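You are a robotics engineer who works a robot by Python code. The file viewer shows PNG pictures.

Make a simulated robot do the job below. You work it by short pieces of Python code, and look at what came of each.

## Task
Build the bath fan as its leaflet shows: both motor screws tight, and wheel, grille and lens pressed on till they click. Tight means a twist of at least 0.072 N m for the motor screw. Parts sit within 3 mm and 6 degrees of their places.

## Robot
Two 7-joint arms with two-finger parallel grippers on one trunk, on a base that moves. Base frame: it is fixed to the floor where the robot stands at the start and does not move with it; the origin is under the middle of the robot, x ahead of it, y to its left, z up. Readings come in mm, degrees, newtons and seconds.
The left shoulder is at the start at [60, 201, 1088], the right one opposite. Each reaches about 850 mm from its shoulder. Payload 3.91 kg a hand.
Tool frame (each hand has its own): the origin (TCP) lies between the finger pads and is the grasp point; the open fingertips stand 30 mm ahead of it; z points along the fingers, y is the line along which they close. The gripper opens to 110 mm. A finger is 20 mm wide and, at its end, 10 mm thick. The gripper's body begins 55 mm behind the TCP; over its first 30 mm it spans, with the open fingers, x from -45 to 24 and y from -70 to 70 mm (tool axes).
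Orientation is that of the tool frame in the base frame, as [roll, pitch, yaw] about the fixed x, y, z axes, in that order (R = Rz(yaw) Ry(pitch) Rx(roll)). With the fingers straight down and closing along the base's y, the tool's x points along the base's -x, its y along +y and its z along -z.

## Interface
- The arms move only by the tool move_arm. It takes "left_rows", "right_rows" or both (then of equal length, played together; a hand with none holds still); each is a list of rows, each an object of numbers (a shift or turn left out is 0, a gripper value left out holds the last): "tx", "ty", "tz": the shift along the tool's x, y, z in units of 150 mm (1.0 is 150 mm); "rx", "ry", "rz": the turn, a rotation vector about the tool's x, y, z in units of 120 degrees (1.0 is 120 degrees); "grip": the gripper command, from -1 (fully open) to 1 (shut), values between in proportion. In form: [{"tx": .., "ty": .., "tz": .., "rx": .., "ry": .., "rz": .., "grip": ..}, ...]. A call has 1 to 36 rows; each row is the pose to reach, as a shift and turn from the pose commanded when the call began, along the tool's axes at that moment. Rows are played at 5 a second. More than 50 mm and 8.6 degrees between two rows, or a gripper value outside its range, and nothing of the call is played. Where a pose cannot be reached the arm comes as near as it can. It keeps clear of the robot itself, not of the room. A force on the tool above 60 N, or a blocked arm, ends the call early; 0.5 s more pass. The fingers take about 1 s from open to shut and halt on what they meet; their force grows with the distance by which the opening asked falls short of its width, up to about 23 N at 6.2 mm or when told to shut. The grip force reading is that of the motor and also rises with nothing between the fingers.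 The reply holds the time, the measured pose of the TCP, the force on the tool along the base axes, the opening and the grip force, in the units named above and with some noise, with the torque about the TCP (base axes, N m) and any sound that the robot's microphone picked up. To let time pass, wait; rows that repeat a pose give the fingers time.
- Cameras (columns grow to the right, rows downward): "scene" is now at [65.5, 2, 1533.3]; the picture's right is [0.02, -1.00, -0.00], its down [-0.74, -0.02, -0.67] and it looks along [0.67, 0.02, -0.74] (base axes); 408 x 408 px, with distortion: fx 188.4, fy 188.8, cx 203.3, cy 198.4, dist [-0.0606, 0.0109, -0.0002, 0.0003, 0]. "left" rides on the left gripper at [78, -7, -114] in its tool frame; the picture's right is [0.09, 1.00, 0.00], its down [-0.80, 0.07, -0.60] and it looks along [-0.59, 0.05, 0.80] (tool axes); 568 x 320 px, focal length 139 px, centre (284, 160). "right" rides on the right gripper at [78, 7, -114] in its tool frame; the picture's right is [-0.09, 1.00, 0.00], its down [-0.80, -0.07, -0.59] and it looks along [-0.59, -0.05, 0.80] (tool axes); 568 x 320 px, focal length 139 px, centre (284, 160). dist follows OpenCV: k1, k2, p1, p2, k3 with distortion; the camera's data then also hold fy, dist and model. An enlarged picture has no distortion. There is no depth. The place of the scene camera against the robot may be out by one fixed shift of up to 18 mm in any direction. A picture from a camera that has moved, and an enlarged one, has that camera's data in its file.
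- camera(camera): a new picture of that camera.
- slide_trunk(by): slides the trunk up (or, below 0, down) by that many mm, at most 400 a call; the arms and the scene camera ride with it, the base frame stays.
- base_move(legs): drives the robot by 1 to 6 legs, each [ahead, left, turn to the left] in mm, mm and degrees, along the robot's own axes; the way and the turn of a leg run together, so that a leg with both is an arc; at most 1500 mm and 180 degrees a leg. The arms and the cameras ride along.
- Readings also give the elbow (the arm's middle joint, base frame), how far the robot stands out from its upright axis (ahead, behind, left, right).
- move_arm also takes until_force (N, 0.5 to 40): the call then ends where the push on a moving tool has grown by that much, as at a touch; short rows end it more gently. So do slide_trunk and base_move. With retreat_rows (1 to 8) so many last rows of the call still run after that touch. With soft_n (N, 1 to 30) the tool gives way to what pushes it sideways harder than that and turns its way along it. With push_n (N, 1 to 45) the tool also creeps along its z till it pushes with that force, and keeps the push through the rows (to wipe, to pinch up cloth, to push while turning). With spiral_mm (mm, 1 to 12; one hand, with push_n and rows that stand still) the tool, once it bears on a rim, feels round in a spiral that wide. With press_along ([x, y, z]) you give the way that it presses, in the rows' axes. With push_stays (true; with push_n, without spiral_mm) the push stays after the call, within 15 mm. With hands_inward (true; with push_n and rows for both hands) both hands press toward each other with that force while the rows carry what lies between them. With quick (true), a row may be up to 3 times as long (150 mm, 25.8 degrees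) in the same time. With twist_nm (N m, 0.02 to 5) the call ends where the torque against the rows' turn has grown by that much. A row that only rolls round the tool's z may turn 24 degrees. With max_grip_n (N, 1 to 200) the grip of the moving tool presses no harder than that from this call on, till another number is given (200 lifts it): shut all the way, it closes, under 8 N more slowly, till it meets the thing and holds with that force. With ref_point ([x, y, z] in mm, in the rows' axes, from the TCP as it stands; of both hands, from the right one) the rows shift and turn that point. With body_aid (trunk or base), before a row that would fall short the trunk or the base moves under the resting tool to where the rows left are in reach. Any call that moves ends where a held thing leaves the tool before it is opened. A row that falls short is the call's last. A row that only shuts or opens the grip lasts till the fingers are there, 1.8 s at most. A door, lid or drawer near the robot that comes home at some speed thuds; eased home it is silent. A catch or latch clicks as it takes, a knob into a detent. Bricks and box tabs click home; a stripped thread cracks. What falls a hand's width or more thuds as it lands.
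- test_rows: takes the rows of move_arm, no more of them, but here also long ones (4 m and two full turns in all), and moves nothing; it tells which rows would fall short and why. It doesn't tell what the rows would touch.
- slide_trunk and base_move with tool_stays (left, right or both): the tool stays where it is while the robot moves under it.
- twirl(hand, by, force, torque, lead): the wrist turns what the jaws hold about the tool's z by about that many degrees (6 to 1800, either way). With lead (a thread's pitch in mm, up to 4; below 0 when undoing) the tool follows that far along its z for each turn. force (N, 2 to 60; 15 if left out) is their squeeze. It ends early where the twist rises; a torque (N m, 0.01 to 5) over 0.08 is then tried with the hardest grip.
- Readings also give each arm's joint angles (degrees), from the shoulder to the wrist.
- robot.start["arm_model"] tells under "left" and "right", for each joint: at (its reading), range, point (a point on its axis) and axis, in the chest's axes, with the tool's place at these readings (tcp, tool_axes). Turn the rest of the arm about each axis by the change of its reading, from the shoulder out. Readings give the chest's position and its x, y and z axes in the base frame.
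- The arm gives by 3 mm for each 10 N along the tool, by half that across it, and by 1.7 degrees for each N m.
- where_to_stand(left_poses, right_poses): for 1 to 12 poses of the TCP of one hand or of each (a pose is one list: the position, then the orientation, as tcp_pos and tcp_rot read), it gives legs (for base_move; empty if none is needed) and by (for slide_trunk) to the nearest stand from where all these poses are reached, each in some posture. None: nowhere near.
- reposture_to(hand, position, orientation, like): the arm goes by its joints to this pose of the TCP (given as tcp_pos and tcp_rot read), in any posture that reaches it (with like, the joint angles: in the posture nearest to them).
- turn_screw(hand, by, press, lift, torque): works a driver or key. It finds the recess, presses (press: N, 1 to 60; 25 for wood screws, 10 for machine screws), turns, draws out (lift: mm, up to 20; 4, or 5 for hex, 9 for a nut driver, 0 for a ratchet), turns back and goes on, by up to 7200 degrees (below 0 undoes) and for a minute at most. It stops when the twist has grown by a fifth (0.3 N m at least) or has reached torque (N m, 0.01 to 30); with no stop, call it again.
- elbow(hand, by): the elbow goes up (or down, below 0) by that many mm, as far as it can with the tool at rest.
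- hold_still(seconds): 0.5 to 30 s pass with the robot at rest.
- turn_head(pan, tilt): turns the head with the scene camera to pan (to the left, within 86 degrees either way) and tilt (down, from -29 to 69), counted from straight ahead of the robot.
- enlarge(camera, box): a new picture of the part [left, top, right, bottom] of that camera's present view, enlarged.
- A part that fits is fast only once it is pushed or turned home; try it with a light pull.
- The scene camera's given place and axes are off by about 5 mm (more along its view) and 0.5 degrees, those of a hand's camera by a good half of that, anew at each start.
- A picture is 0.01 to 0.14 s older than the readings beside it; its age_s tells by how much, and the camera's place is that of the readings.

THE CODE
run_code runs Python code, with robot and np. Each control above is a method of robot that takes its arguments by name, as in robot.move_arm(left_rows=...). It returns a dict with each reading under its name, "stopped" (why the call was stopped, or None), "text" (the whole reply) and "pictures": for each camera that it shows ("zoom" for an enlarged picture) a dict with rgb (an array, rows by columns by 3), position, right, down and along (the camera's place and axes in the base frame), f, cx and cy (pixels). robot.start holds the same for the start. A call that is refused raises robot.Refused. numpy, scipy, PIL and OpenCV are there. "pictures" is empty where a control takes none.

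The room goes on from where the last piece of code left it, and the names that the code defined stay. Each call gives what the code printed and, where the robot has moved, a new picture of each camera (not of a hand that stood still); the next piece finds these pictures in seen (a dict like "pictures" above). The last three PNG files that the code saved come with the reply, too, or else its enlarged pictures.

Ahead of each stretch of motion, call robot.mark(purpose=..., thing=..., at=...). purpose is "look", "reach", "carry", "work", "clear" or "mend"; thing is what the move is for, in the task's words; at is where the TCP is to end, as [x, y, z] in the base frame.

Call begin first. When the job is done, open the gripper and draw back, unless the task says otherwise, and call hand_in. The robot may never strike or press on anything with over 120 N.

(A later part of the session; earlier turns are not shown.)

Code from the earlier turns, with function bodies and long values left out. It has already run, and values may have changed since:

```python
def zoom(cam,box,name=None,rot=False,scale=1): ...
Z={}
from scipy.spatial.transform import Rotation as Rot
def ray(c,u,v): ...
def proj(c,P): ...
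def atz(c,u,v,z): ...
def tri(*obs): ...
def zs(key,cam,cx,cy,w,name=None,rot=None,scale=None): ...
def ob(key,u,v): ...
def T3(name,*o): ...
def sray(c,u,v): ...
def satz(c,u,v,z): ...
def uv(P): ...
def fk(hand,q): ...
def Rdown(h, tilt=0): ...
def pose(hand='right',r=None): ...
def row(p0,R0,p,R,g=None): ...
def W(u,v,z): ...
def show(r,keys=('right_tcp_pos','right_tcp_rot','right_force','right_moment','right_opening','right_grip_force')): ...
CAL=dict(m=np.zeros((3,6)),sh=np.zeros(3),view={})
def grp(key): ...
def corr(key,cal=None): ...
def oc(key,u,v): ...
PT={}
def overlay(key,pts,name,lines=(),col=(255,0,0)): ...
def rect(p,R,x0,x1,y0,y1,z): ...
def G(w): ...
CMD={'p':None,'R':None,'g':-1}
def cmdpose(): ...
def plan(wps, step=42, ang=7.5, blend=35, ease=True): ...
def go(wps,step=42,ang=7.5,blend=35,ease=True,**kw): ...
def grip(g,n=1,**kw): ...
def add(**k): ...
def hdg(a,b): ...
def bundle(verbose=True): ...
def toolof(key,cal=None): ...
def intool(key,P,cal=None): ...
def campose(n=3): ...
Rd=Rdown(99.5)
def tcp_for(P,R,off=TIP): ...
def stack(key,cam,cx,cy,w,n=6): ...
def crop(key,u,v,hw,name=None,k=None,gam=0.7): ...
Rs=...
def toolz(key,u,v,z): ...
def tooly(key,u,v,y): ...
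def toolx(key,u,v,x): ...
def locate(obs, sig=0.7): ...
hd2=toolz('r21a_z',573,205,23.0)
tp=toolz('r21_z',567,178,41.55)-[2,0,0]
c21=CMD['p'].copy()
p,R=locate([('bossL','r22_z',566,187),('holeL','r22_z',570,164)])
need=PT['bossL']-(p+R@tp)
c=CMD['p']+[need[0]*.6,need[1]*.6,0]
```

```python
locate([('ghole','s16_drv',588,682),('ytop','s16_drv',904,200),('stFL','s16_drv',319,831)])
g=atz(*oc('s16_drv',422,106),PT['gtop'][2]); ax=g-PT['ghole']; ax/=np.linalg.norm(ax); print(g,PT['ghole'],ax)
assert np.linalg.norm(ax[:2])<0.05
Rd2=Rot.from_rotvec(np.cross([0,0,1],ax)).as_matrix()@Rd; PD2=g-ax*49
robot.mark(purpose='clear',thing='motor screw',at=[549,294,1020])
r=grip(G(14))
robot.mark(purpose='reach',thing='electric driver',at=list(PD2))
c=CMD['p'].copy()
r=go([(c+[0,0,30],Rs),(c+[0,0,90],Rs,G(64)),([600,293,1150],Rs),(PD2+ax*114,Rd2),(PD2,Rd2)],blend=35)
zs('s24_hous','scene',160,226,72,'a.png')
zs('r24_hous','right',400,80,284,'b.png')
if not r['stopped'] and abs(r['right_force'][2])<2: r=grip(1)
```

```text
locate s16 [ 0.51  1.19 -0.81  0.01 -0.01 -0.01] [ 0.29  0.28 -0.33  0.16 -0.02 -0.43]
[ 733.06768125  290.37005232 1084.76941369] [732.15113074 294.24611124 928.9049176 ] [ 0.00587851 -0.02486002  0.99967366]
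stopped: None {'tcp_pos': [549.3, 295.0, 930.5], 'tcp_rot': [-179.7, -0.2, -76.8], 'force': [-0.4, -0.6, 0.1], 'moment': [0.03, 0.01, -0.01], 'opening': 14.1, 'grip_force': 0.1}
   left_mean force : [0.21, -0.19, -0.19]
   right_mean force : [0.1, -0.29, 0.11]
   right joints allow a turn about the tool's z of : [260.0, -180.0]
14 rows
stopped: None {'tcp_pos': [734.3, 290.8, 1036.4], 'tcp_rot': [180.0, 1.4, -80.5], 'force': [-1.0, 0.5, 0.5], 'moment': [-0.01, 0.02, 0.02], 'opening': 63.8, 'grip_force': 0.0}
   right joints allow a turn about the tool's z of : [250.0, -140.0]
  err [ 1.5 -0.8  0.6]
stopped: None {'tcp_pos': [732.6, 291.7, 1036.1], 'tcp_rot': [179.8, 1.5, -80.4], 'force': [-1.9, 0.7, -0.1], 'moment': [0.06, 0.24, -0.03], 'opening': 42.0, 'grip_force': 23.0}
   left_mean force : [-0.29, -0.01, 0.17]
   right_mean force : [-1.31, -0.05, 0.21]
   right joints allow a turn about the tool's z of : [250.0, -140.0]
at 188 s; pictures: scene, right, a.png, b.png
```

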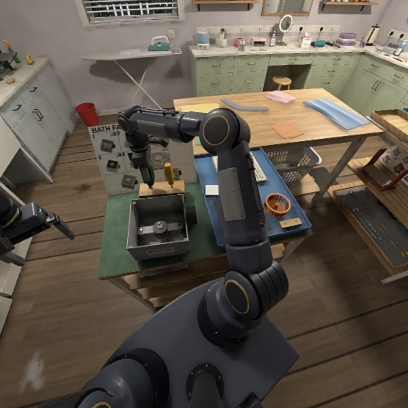

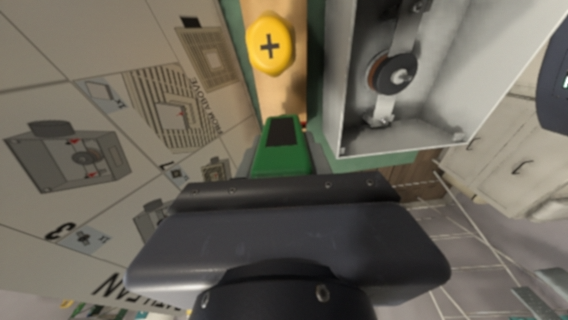

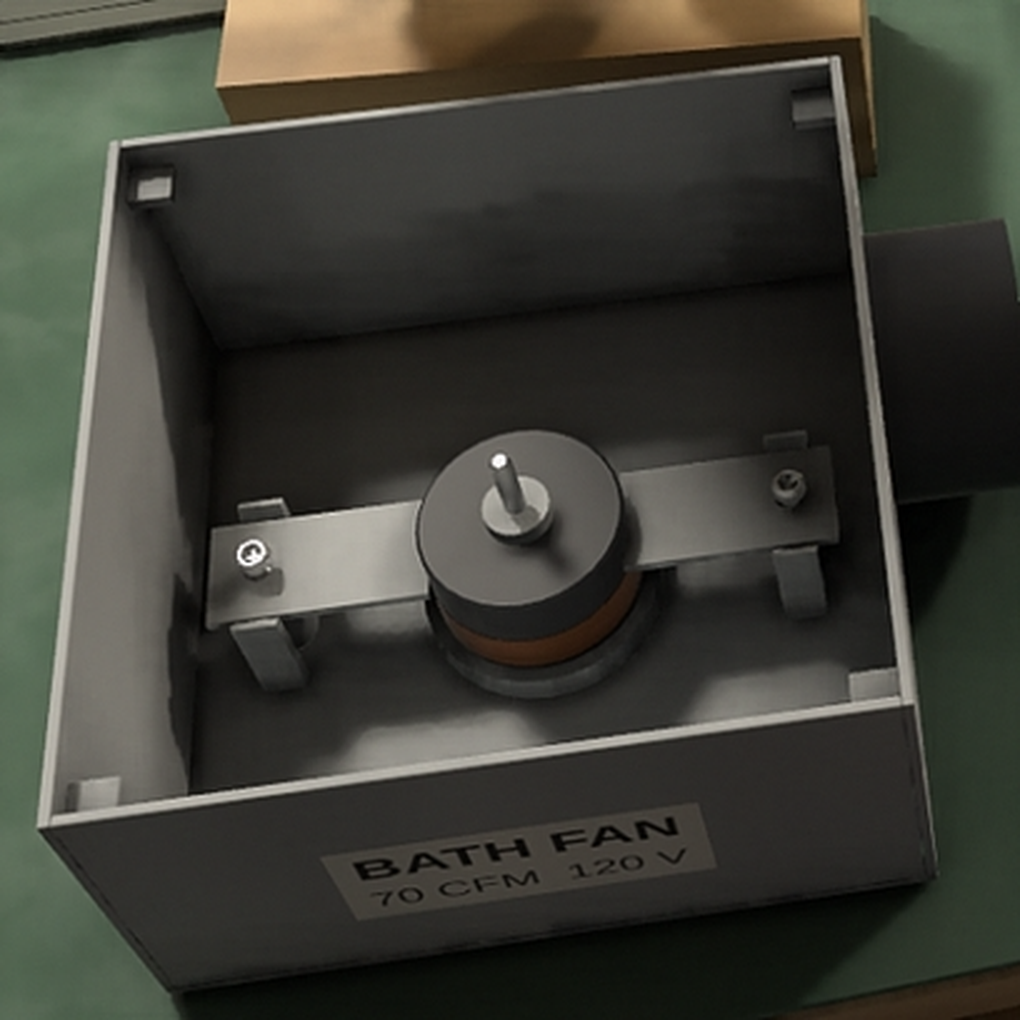

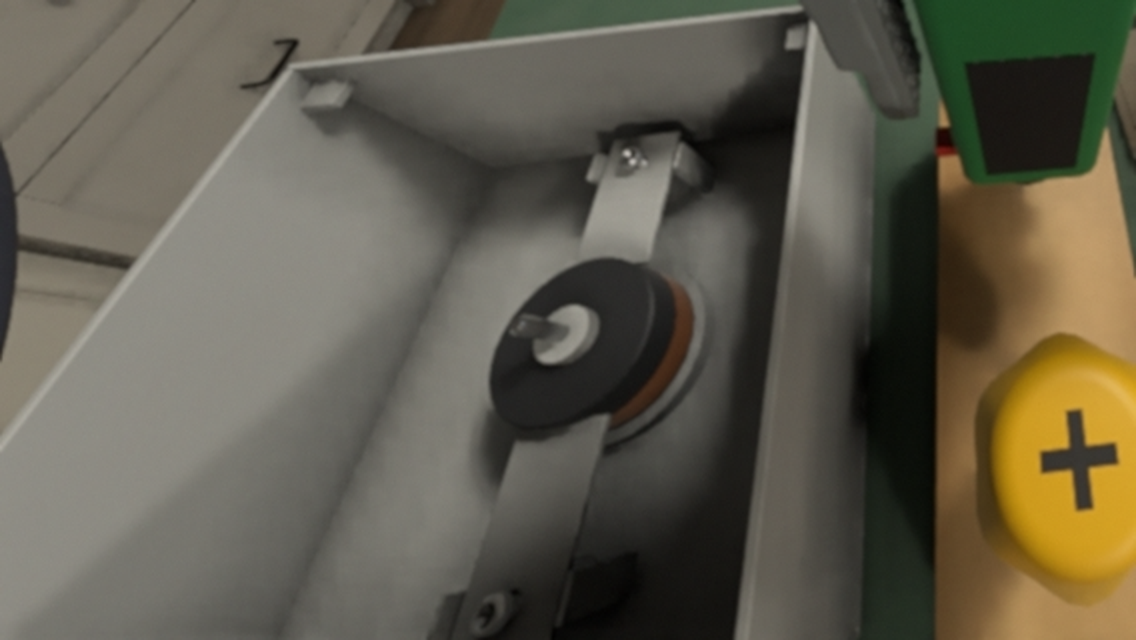

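```python
locate([('hFL','s24_hous',38,830),('hBR','s24_hous',840,56),('hBL','s24_hous',109,143),('hFR','s24_hous',916,703),('shaft','s24_hous',499,460)])
locate([('hFR','s20_z',797,909)]); CAL['view']['l20']=CAL['view']['l18'].copy()
print('R head',tri(oc('l20_z',757,397),oc('s20_z',541,461)),tri(oc('l20_z',757,397),oc('s24_hous',789,483)))
SL=atz(*oc('s24_hous',252,553),904.5); SR=atz(*oc('s24_hous',789,483),904.5); print(SL,SR)
t=tcp_for([*PT['bossL'][:2],904.5+8],Rd)+[0.6,0,0]
robot.mark(purpose='carry',thing='electric driver',at=list(t))
r=go([(PD2+ax*85,Rd2),(PD2+ax*122,Rd2),([t[0],t[1],1158],Rd),(t,Rd)],step=35,blend=25)
zs('r25_z','right',284,106,20,'a.png')
zs('s25_z','scene',142,228,20,'b.png')
zs('l25_z','left',170,110,140,'c.png')
```

```text
locate s24 [-0.21  0.15 -0.73 -0.02 -0.05  0.06] [ 0.08  0.01 -0.45 -0.16  0.05 -0.12 -0.08  0.26  0.37  0.03]
locate s20 [-0.02 -0.   -0.01 -0.    0.    0.  ] [-0.  0.]
R head (array([582.7, 155.1, 904.1]), [0.7, 0.7]) (array([582.8, 154.9, 903.7]), [0.9, 0.9])
[549.26269185 295.24433235 904.5       ] [581.34605691 154.44087807 904.5       ]
14 rows
stopped: None {'tcp_pos': [550.2, 293.2, 1081.1], 'tcp_rot': [-179.8, -0.1, -80.6], 'force': [0.0, -0.5, -3.6], 'moment': [0.02, -0.01, -0.03], 'opening': 42.0, 'grip_force': 23.4}
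   right joints allow a turn about the tool's z of : [260.0, -180.0]
  err [ 0.9 -0.5 -1. ]
at 191 s; pictures: scene, right, a.png, b.png, c.png
```

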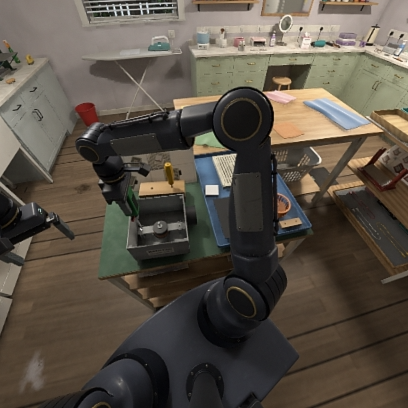

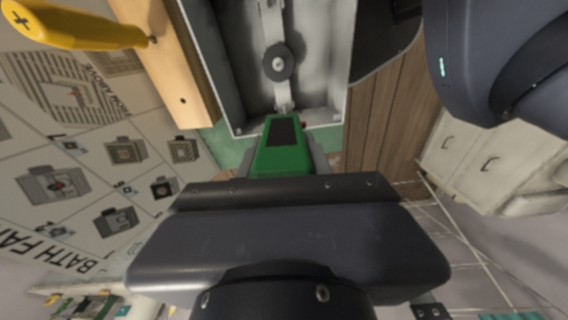

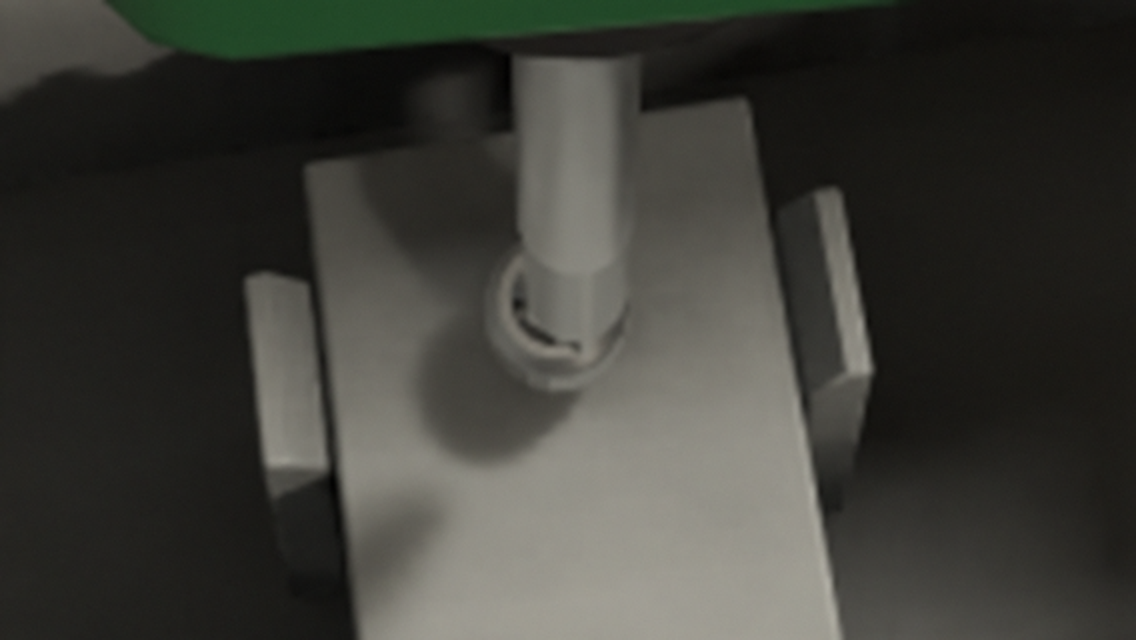

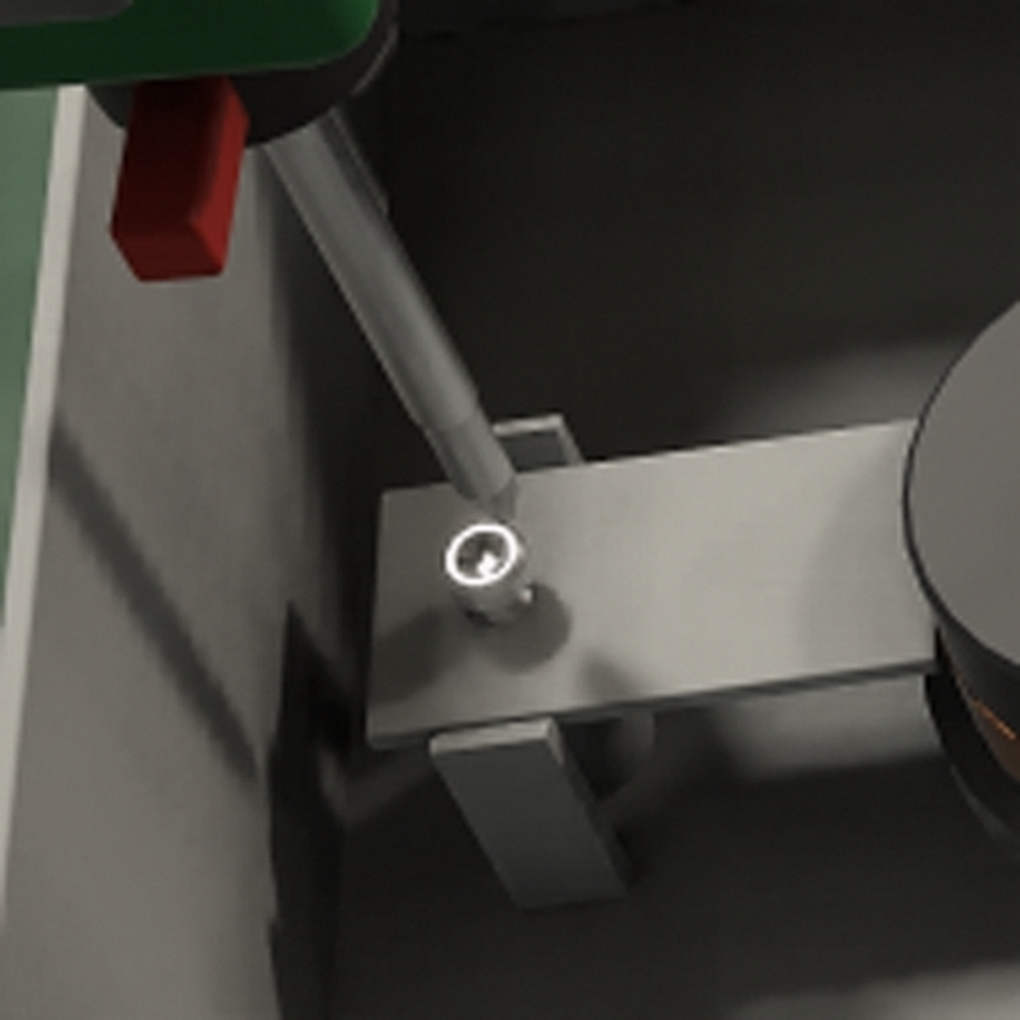

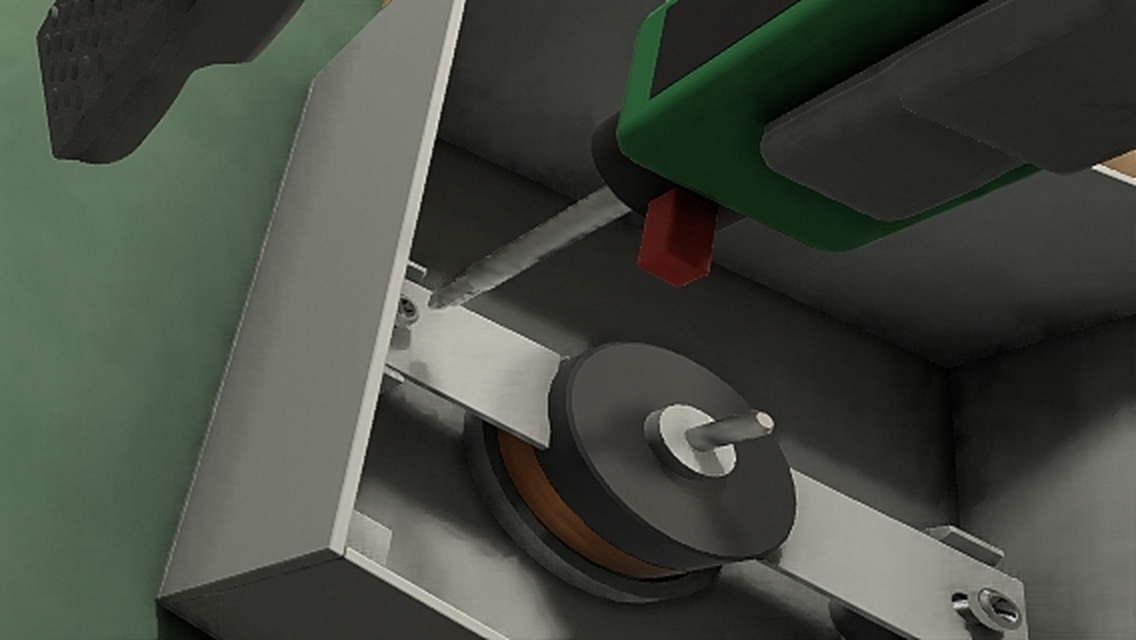

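```python
zs('l25_y','left',188,112,20,'a.png')
print(Z['l25_y']['f'],Z['l25_z']['f'])
a=tri(oc('r25_z',573,345),oc('s25_z',508,521),oc('l25_z',429,305)); b=tri(oc('r25_z',556,304),oc('s25_z',482,554),oc('l25_z',406,307)); print(a,b,b[0]-a[0],intool('r25_z',a[0]))
```

```text
2226.7 564.6
(array([551.6, 292. , 909.6]), [0.2, 0.7, 0.8]) (array([550.1, 295.5, 904.8]), [0.2, 0.6, 0.5]) [-1.5  3.5 -4.8] [  2.31191283   0.60593499 171.63076728]
at 191 s; pictures: a.png
```

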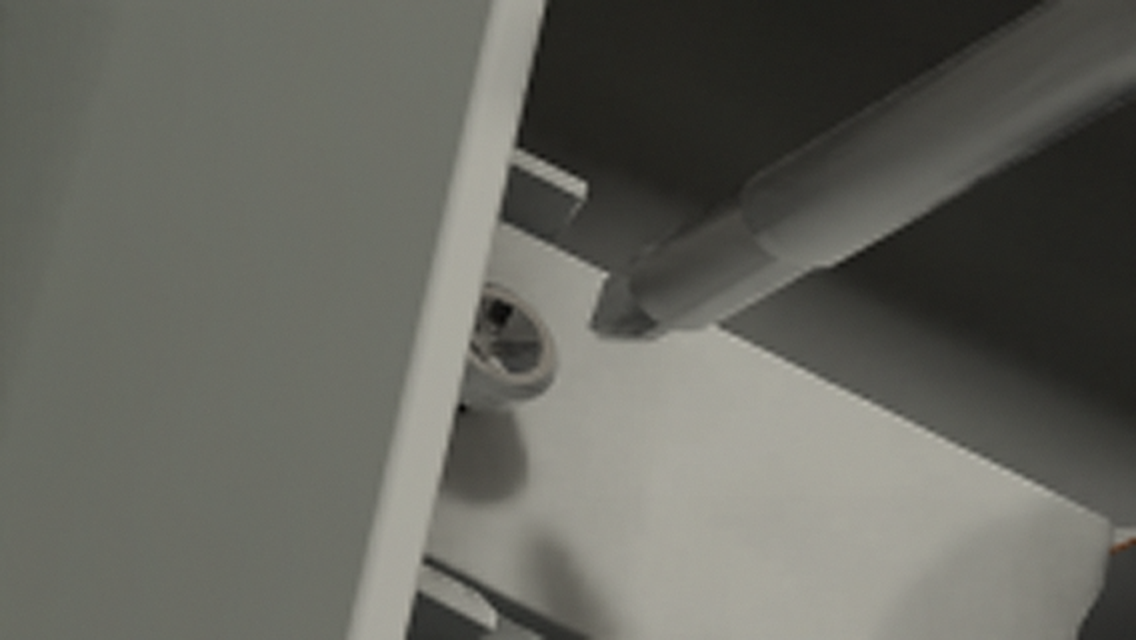

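```python
TIP=np.array([2.3,0.3,171.6])
robot.mark(purpose='reach',thing='motor screw',at=list(CMD['p']+[-1.3,2.8,-0.5]))
r=go([(CMD['p']+[-1.3,2.8,-0.5],Rd)],step=1.6,ease=False)
zs('r26_z','right',284,106,20,'a.png')
zs('s26_z','scene',142,228,20,'b.png')
zs('l26_y','left',188,112,20,'c.png')
```

```text
2 rows
stopped: None {'tcp_pos': [547.7, 295.5, 1082.2], 'tcp_rot': [-179.8, -0.1, -80.6], 'force': [0.2, -0.6, -3.8], 'moment': [0.01, 0.02, 0.01], 'opening': 42.0, 'grip_force': 23.0}
   right joints allow a turn about the tool's z of : [260.0, -180.0]
  err [-0.3 -1.   0.6]
at 192 s; pictures: scene, a.png, b.png, c.png
```

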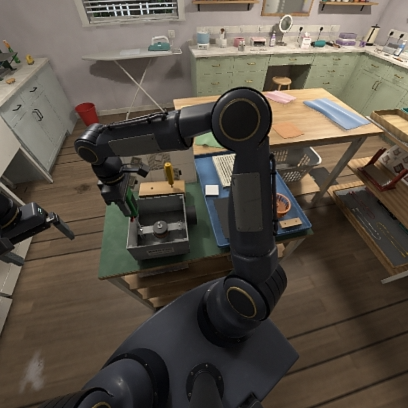

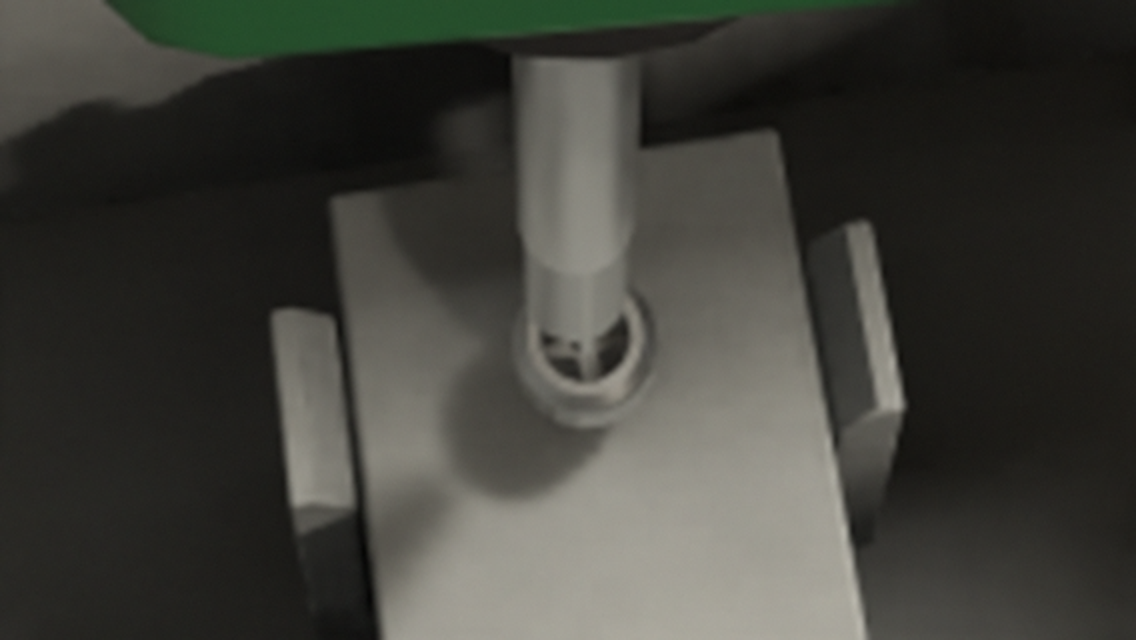

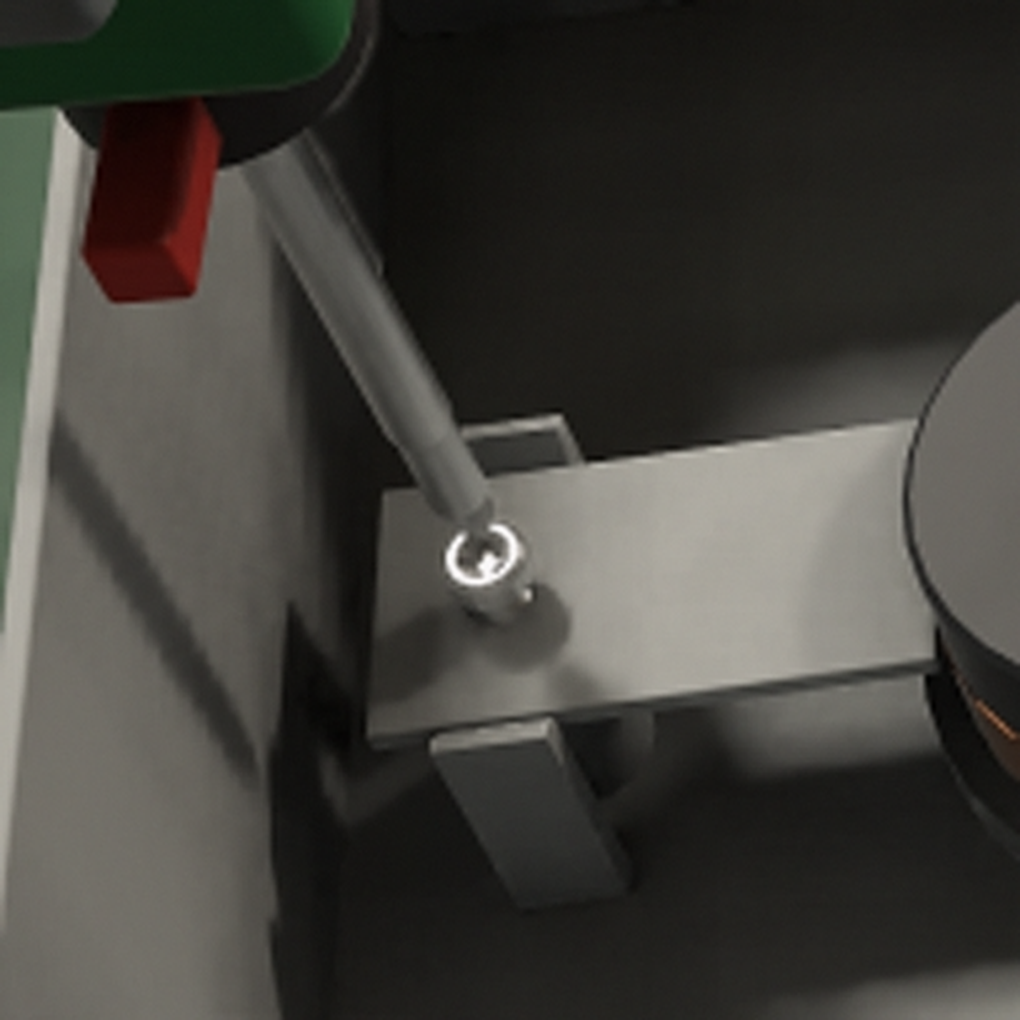

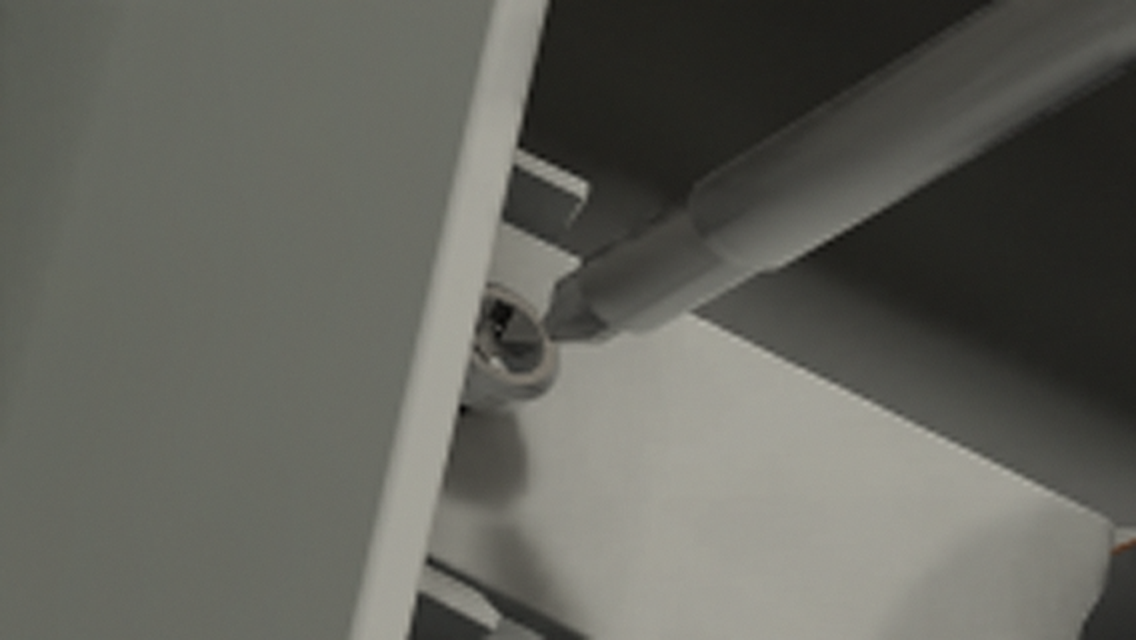

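```python
a=tri(oc('r26_z',573,345),oc('s26_z',482,541),oc('l26_y',543,336)); b=tri(oc('r26_z',585,341),oc('s26_z',482,554),oc('l26_y',510,337)); print(a,b,b[0]-a[0])
assert np.linalg.norm((b[0]-a[0])[:2])<1.7
c26=CMD['p'].copy()
robot.mark(purpose='work',thing='motor screw',at=list(c26+[0,0,-7]))
r=robot.turn_screw(hand='right',by=3600,press=12,lift=4,torque=0.12); show(r); CMD['p']=None; print(r['time_s'],r['text'][-300:])
zs('r27_z','right',284,106,20,'a.png')
zs('s27_z','scene',142,228,20,'b.png')
zs('l27_y','left',188,112,20,'c.png')
```

```text
(array([548.6, 294.4, 909.5]), [0.3, 0.5, 0.5]) (array([549.1, 295.4, 906.2]), [0.3, 0.6, 0.5]) [ 0.5  1.  -3.3]
stopped: the twist has grown {'tcp_pos': [547.0, 294.2, 1068.2], 'tcp_rot': [-179.3, 0.4, -78.8], 'force': [0.5, 0.8, -7.4], 'moment': [0.09, -0.03, 0.07], 'opening': 42.0, 'grip_force': 23.6}
   heard : click
   turned : 0.0
215.3 58.0]
robot x, y, heading: [158.7, 43.4, 39.7]
stands out: [518.0, 287.0, 358.0, 347.0]
chest position: [159.6, 48.5, 1088.2]
chest axes: [[0.7686, 0.6397, -0.0022], [-0.6397, 0.7687, -0.0001], [0.0016, 0.0015, 1.0]]
head pan, tilt: [-35.9, 52.0]
heard: click
turned: 0.0
stopped: the twist has grown
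at 215 s; pictures: scene, right, a.png, b.png, c.png
```

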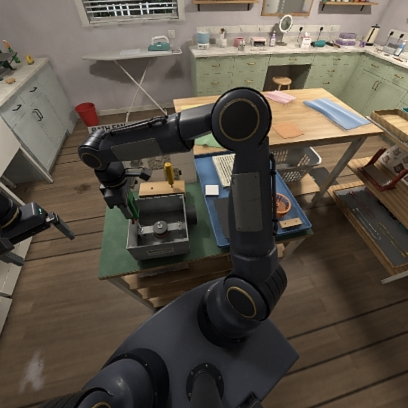

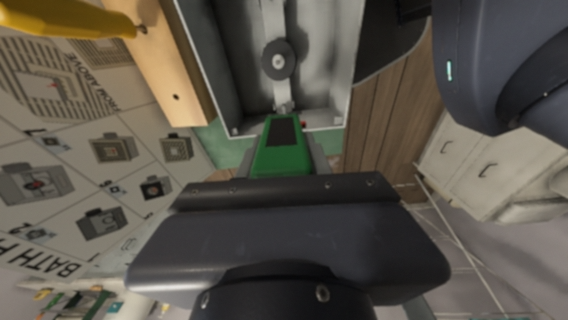

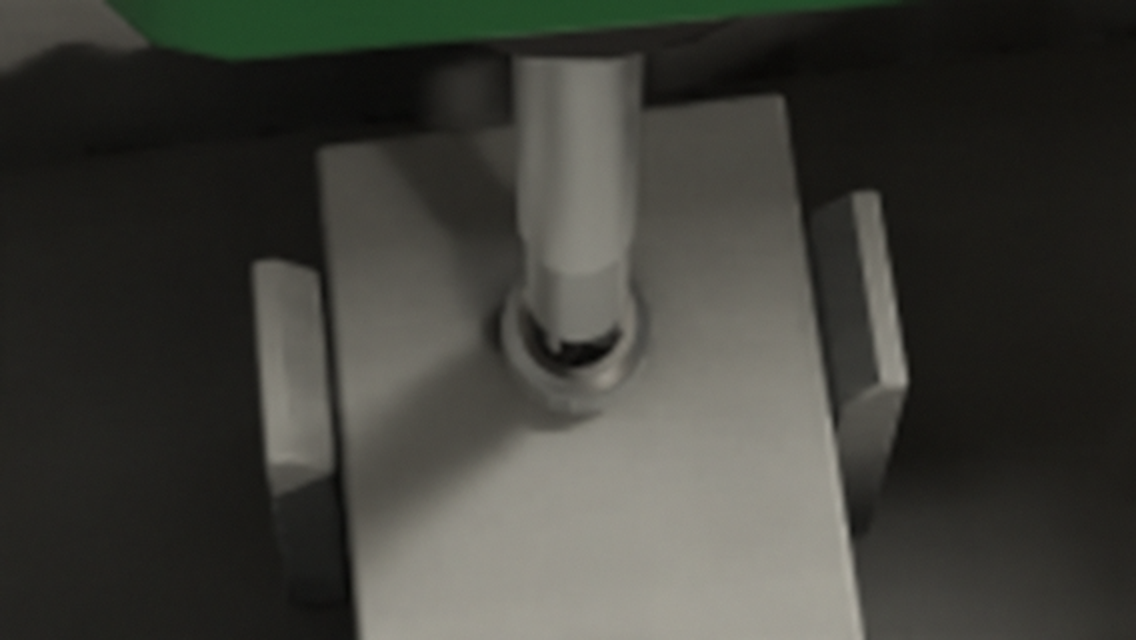

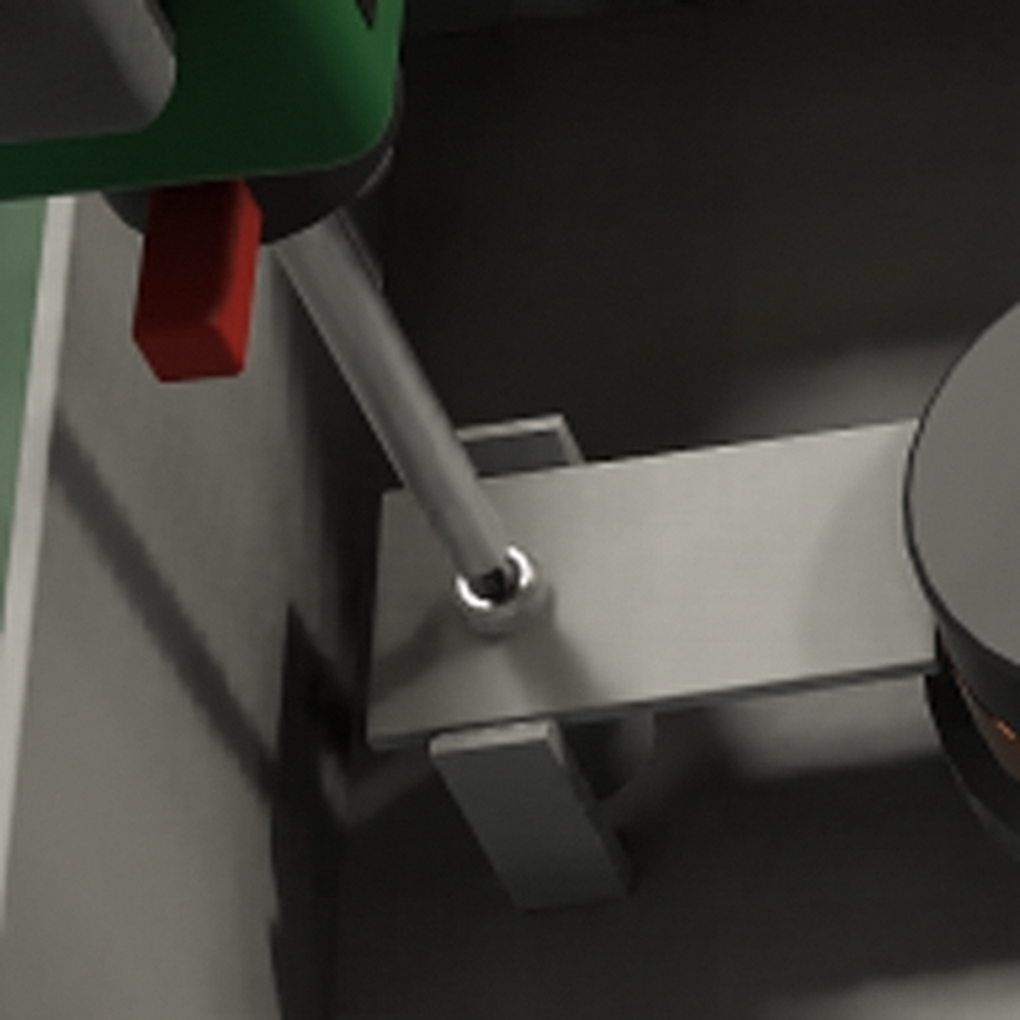

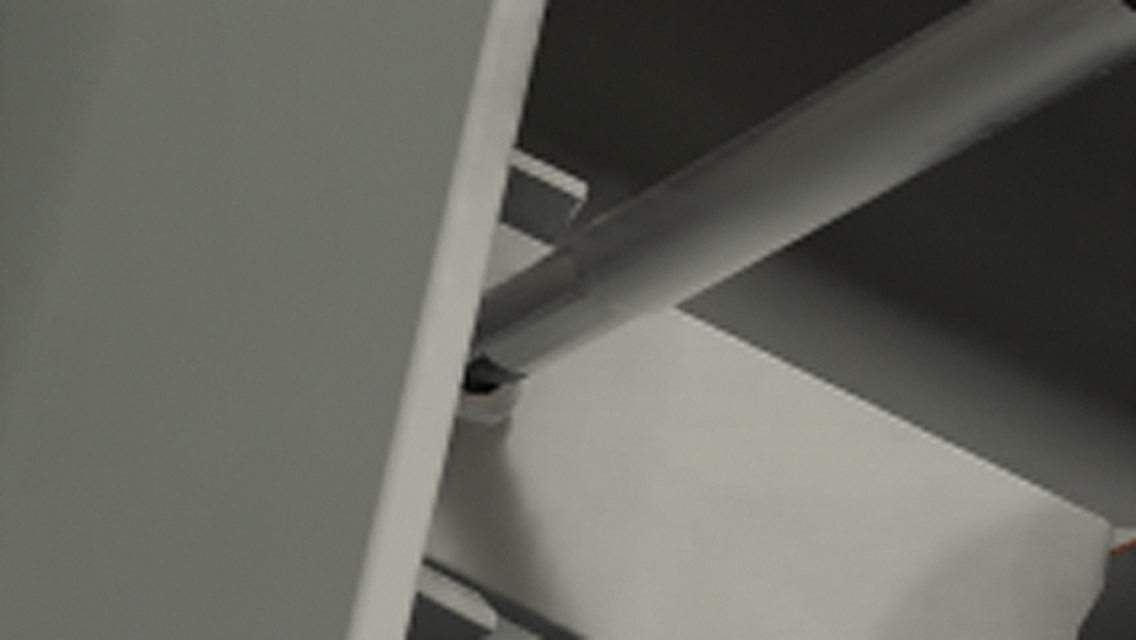

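```python
t=tcp_for([581.6,154.9,905+5.5],Rd,TIP)
robot.mark(purpose='reach',thing='motor screw',at=list(t))
r=robot.move_arm(right_rows=[dict(tz=-d/150) for d in (3,10,25,42,52)]); show(r)
p,R=pose(); pc,Rc2=campose(1); CMD['p']=(p+pc)/2; CMD['R']=R
r=go([([t[0]-4,t[1]+18,1122],Rd),(t+[0,0,14],Rd),(t,Rd)],step=30,blend=15)
zs('r28_z','right',284,106,20,'a.png')
zs('s28_z','scene',178,226,20,'b.png')
zs('l28_y','left',118,75,20,'c.png')
```

```text
stopped: None {'tcp_pos': [546.1, 295.4, 1122.3], 'tcp_rot': [-179.5, 0.3, -78.8], 'force': [0.2, -0.4, -2.5], 'moment': [0.0, -0.01, -0.03], 'opening': 42.0, 'grip_force': 22.6}
   right joints allow a turn about the tool's z of : [260.0, -170.0]
8 rows
stopped: None {'tcp_pos': [581.4, 154.9, 1079.6], 'tcp_rot': [-179.9, 0.2, -80.5], 'force': [0.0, -0.3, -3.0], 'moment': [0.01, 0.0, 0.01], 'opening': 42.0, 'grip_force': 22.3}
   right joints allow a turn about the tool's z of : [210.0, -180.0]
  err [-0.1 -2.3 -2.5]
at 219 s; pictures: scene, right, a.png, b.png, c.png
```

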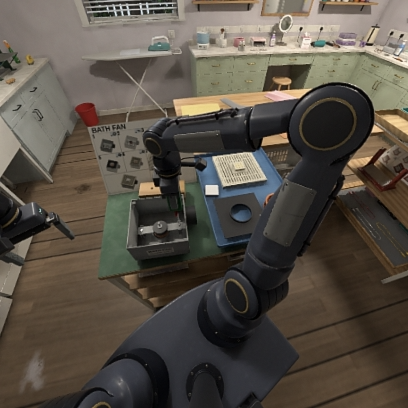

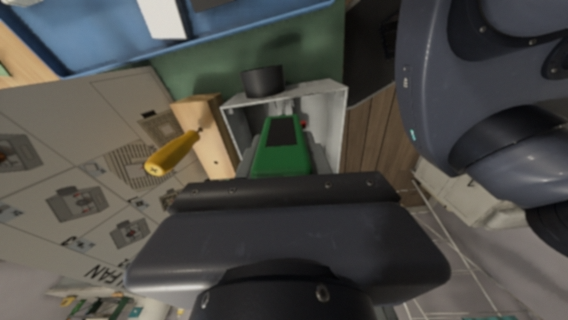

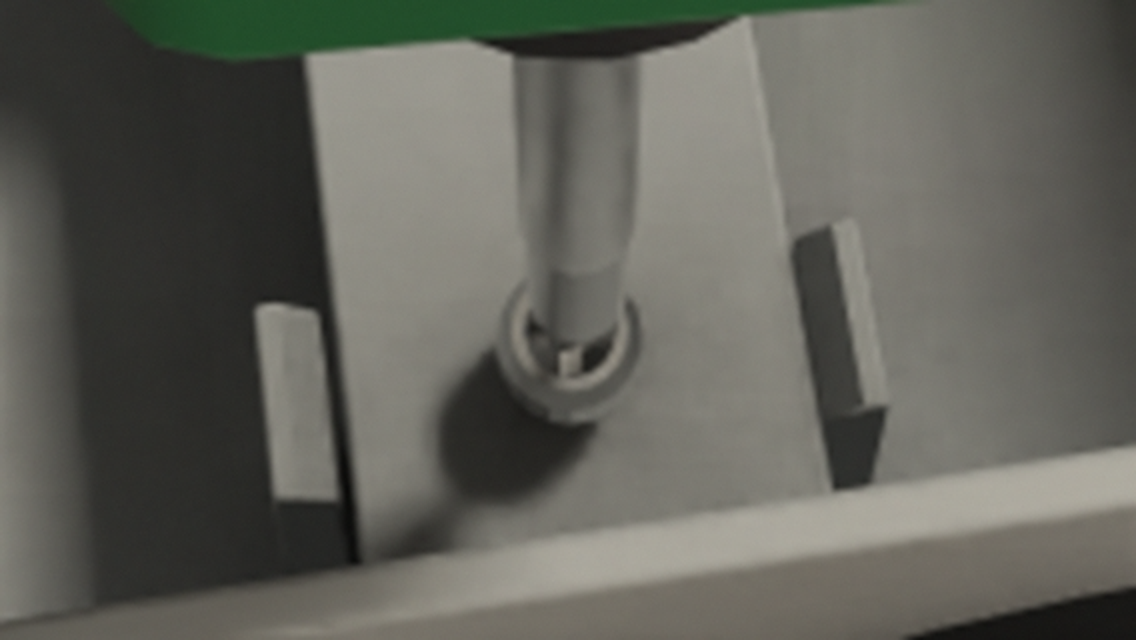

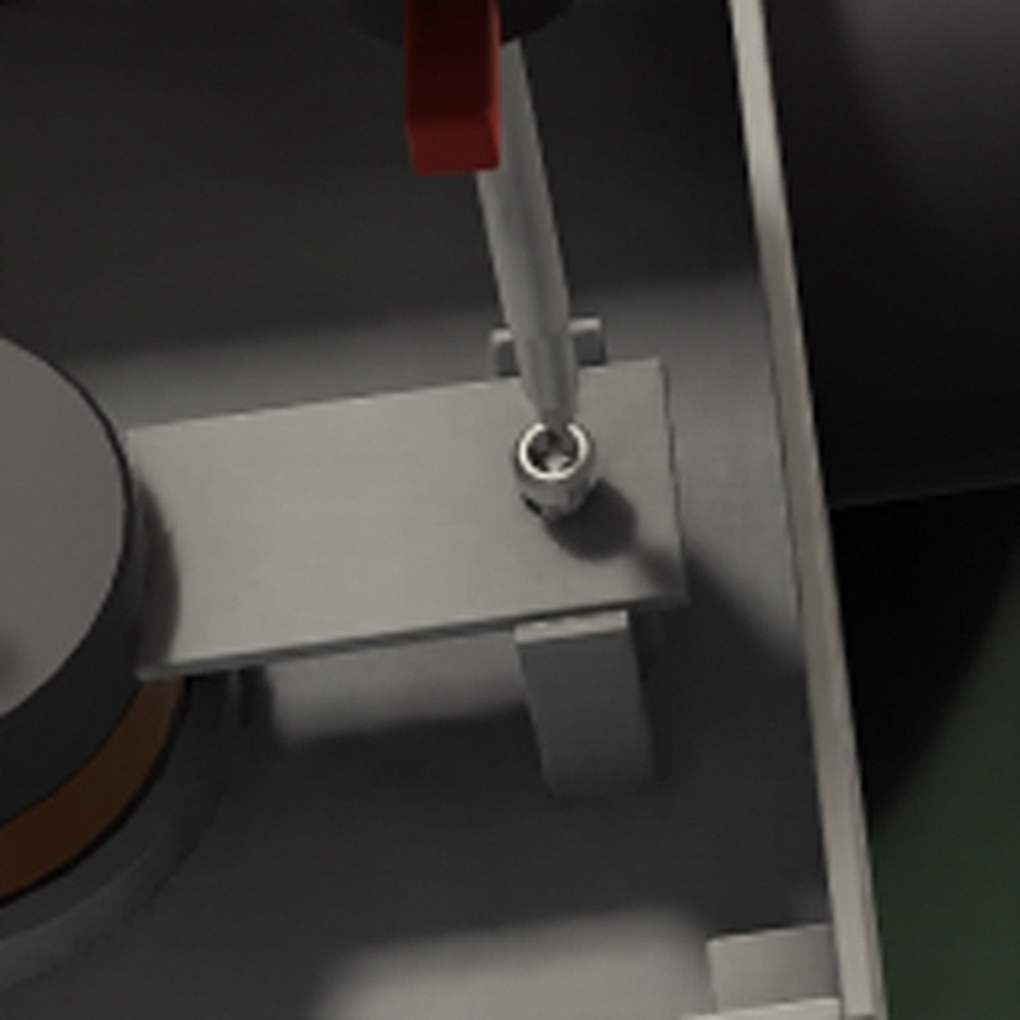

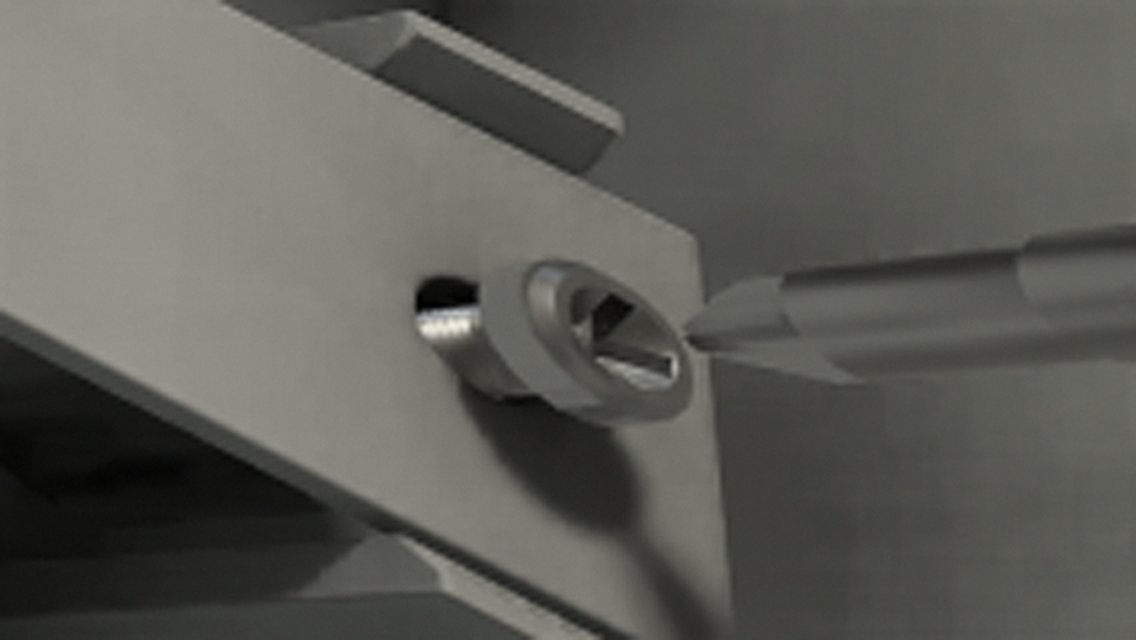

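```python
a=tri(oc('r28_z',573,345),oc('s28_z',562,438),oc('l28_y',688,340)); b=tri(oc('r28_z',570,338),oc('s28_z',554,451),oc('l28_y',624,337)); print(a,b,b[0]-a[0])
assert np.linalg.norm((b[0]-a[0])[:2])<1.7
robot.mark(purpose='work',thing='motor screw',at=list(CMD['p']+[0,0,-12]))
r=robot.turn_screw(hand='right',by=3600,press=12,lift=4,torque=0.12); show(r); CMD['p']=None; print(r['time_s'])
zs('s29_hous','scene',160,226,60,'a.png')
zs('l29_y','left',118,75,20,'b.png')
zs('r29_st','right',205,140,140,'c.png')
```

```text
(array([582.1, 154.1, 908.3]), [0.5, 1.1, 0.9]) (array([581.8, 155.2, 905.6]), [0.5, 0.9, 0.6]) [-0.3  1.1 -2.7]
stopped: the twist has grown {'tcp_pos': [582.6, 154.5, 1068.7], 'tcp_rot': [179.8, 0.8, -78.8], 'force': [0.6, 0.0, -7.2], 'moment': [0.01, 0.01, 0.09], 'opening': 42.0, 'grip_force': 23.4}
   heard : click
   turned : 0.0
241.6
at 242 s; pictures: scene, right, a.png, b.png, c.png
```

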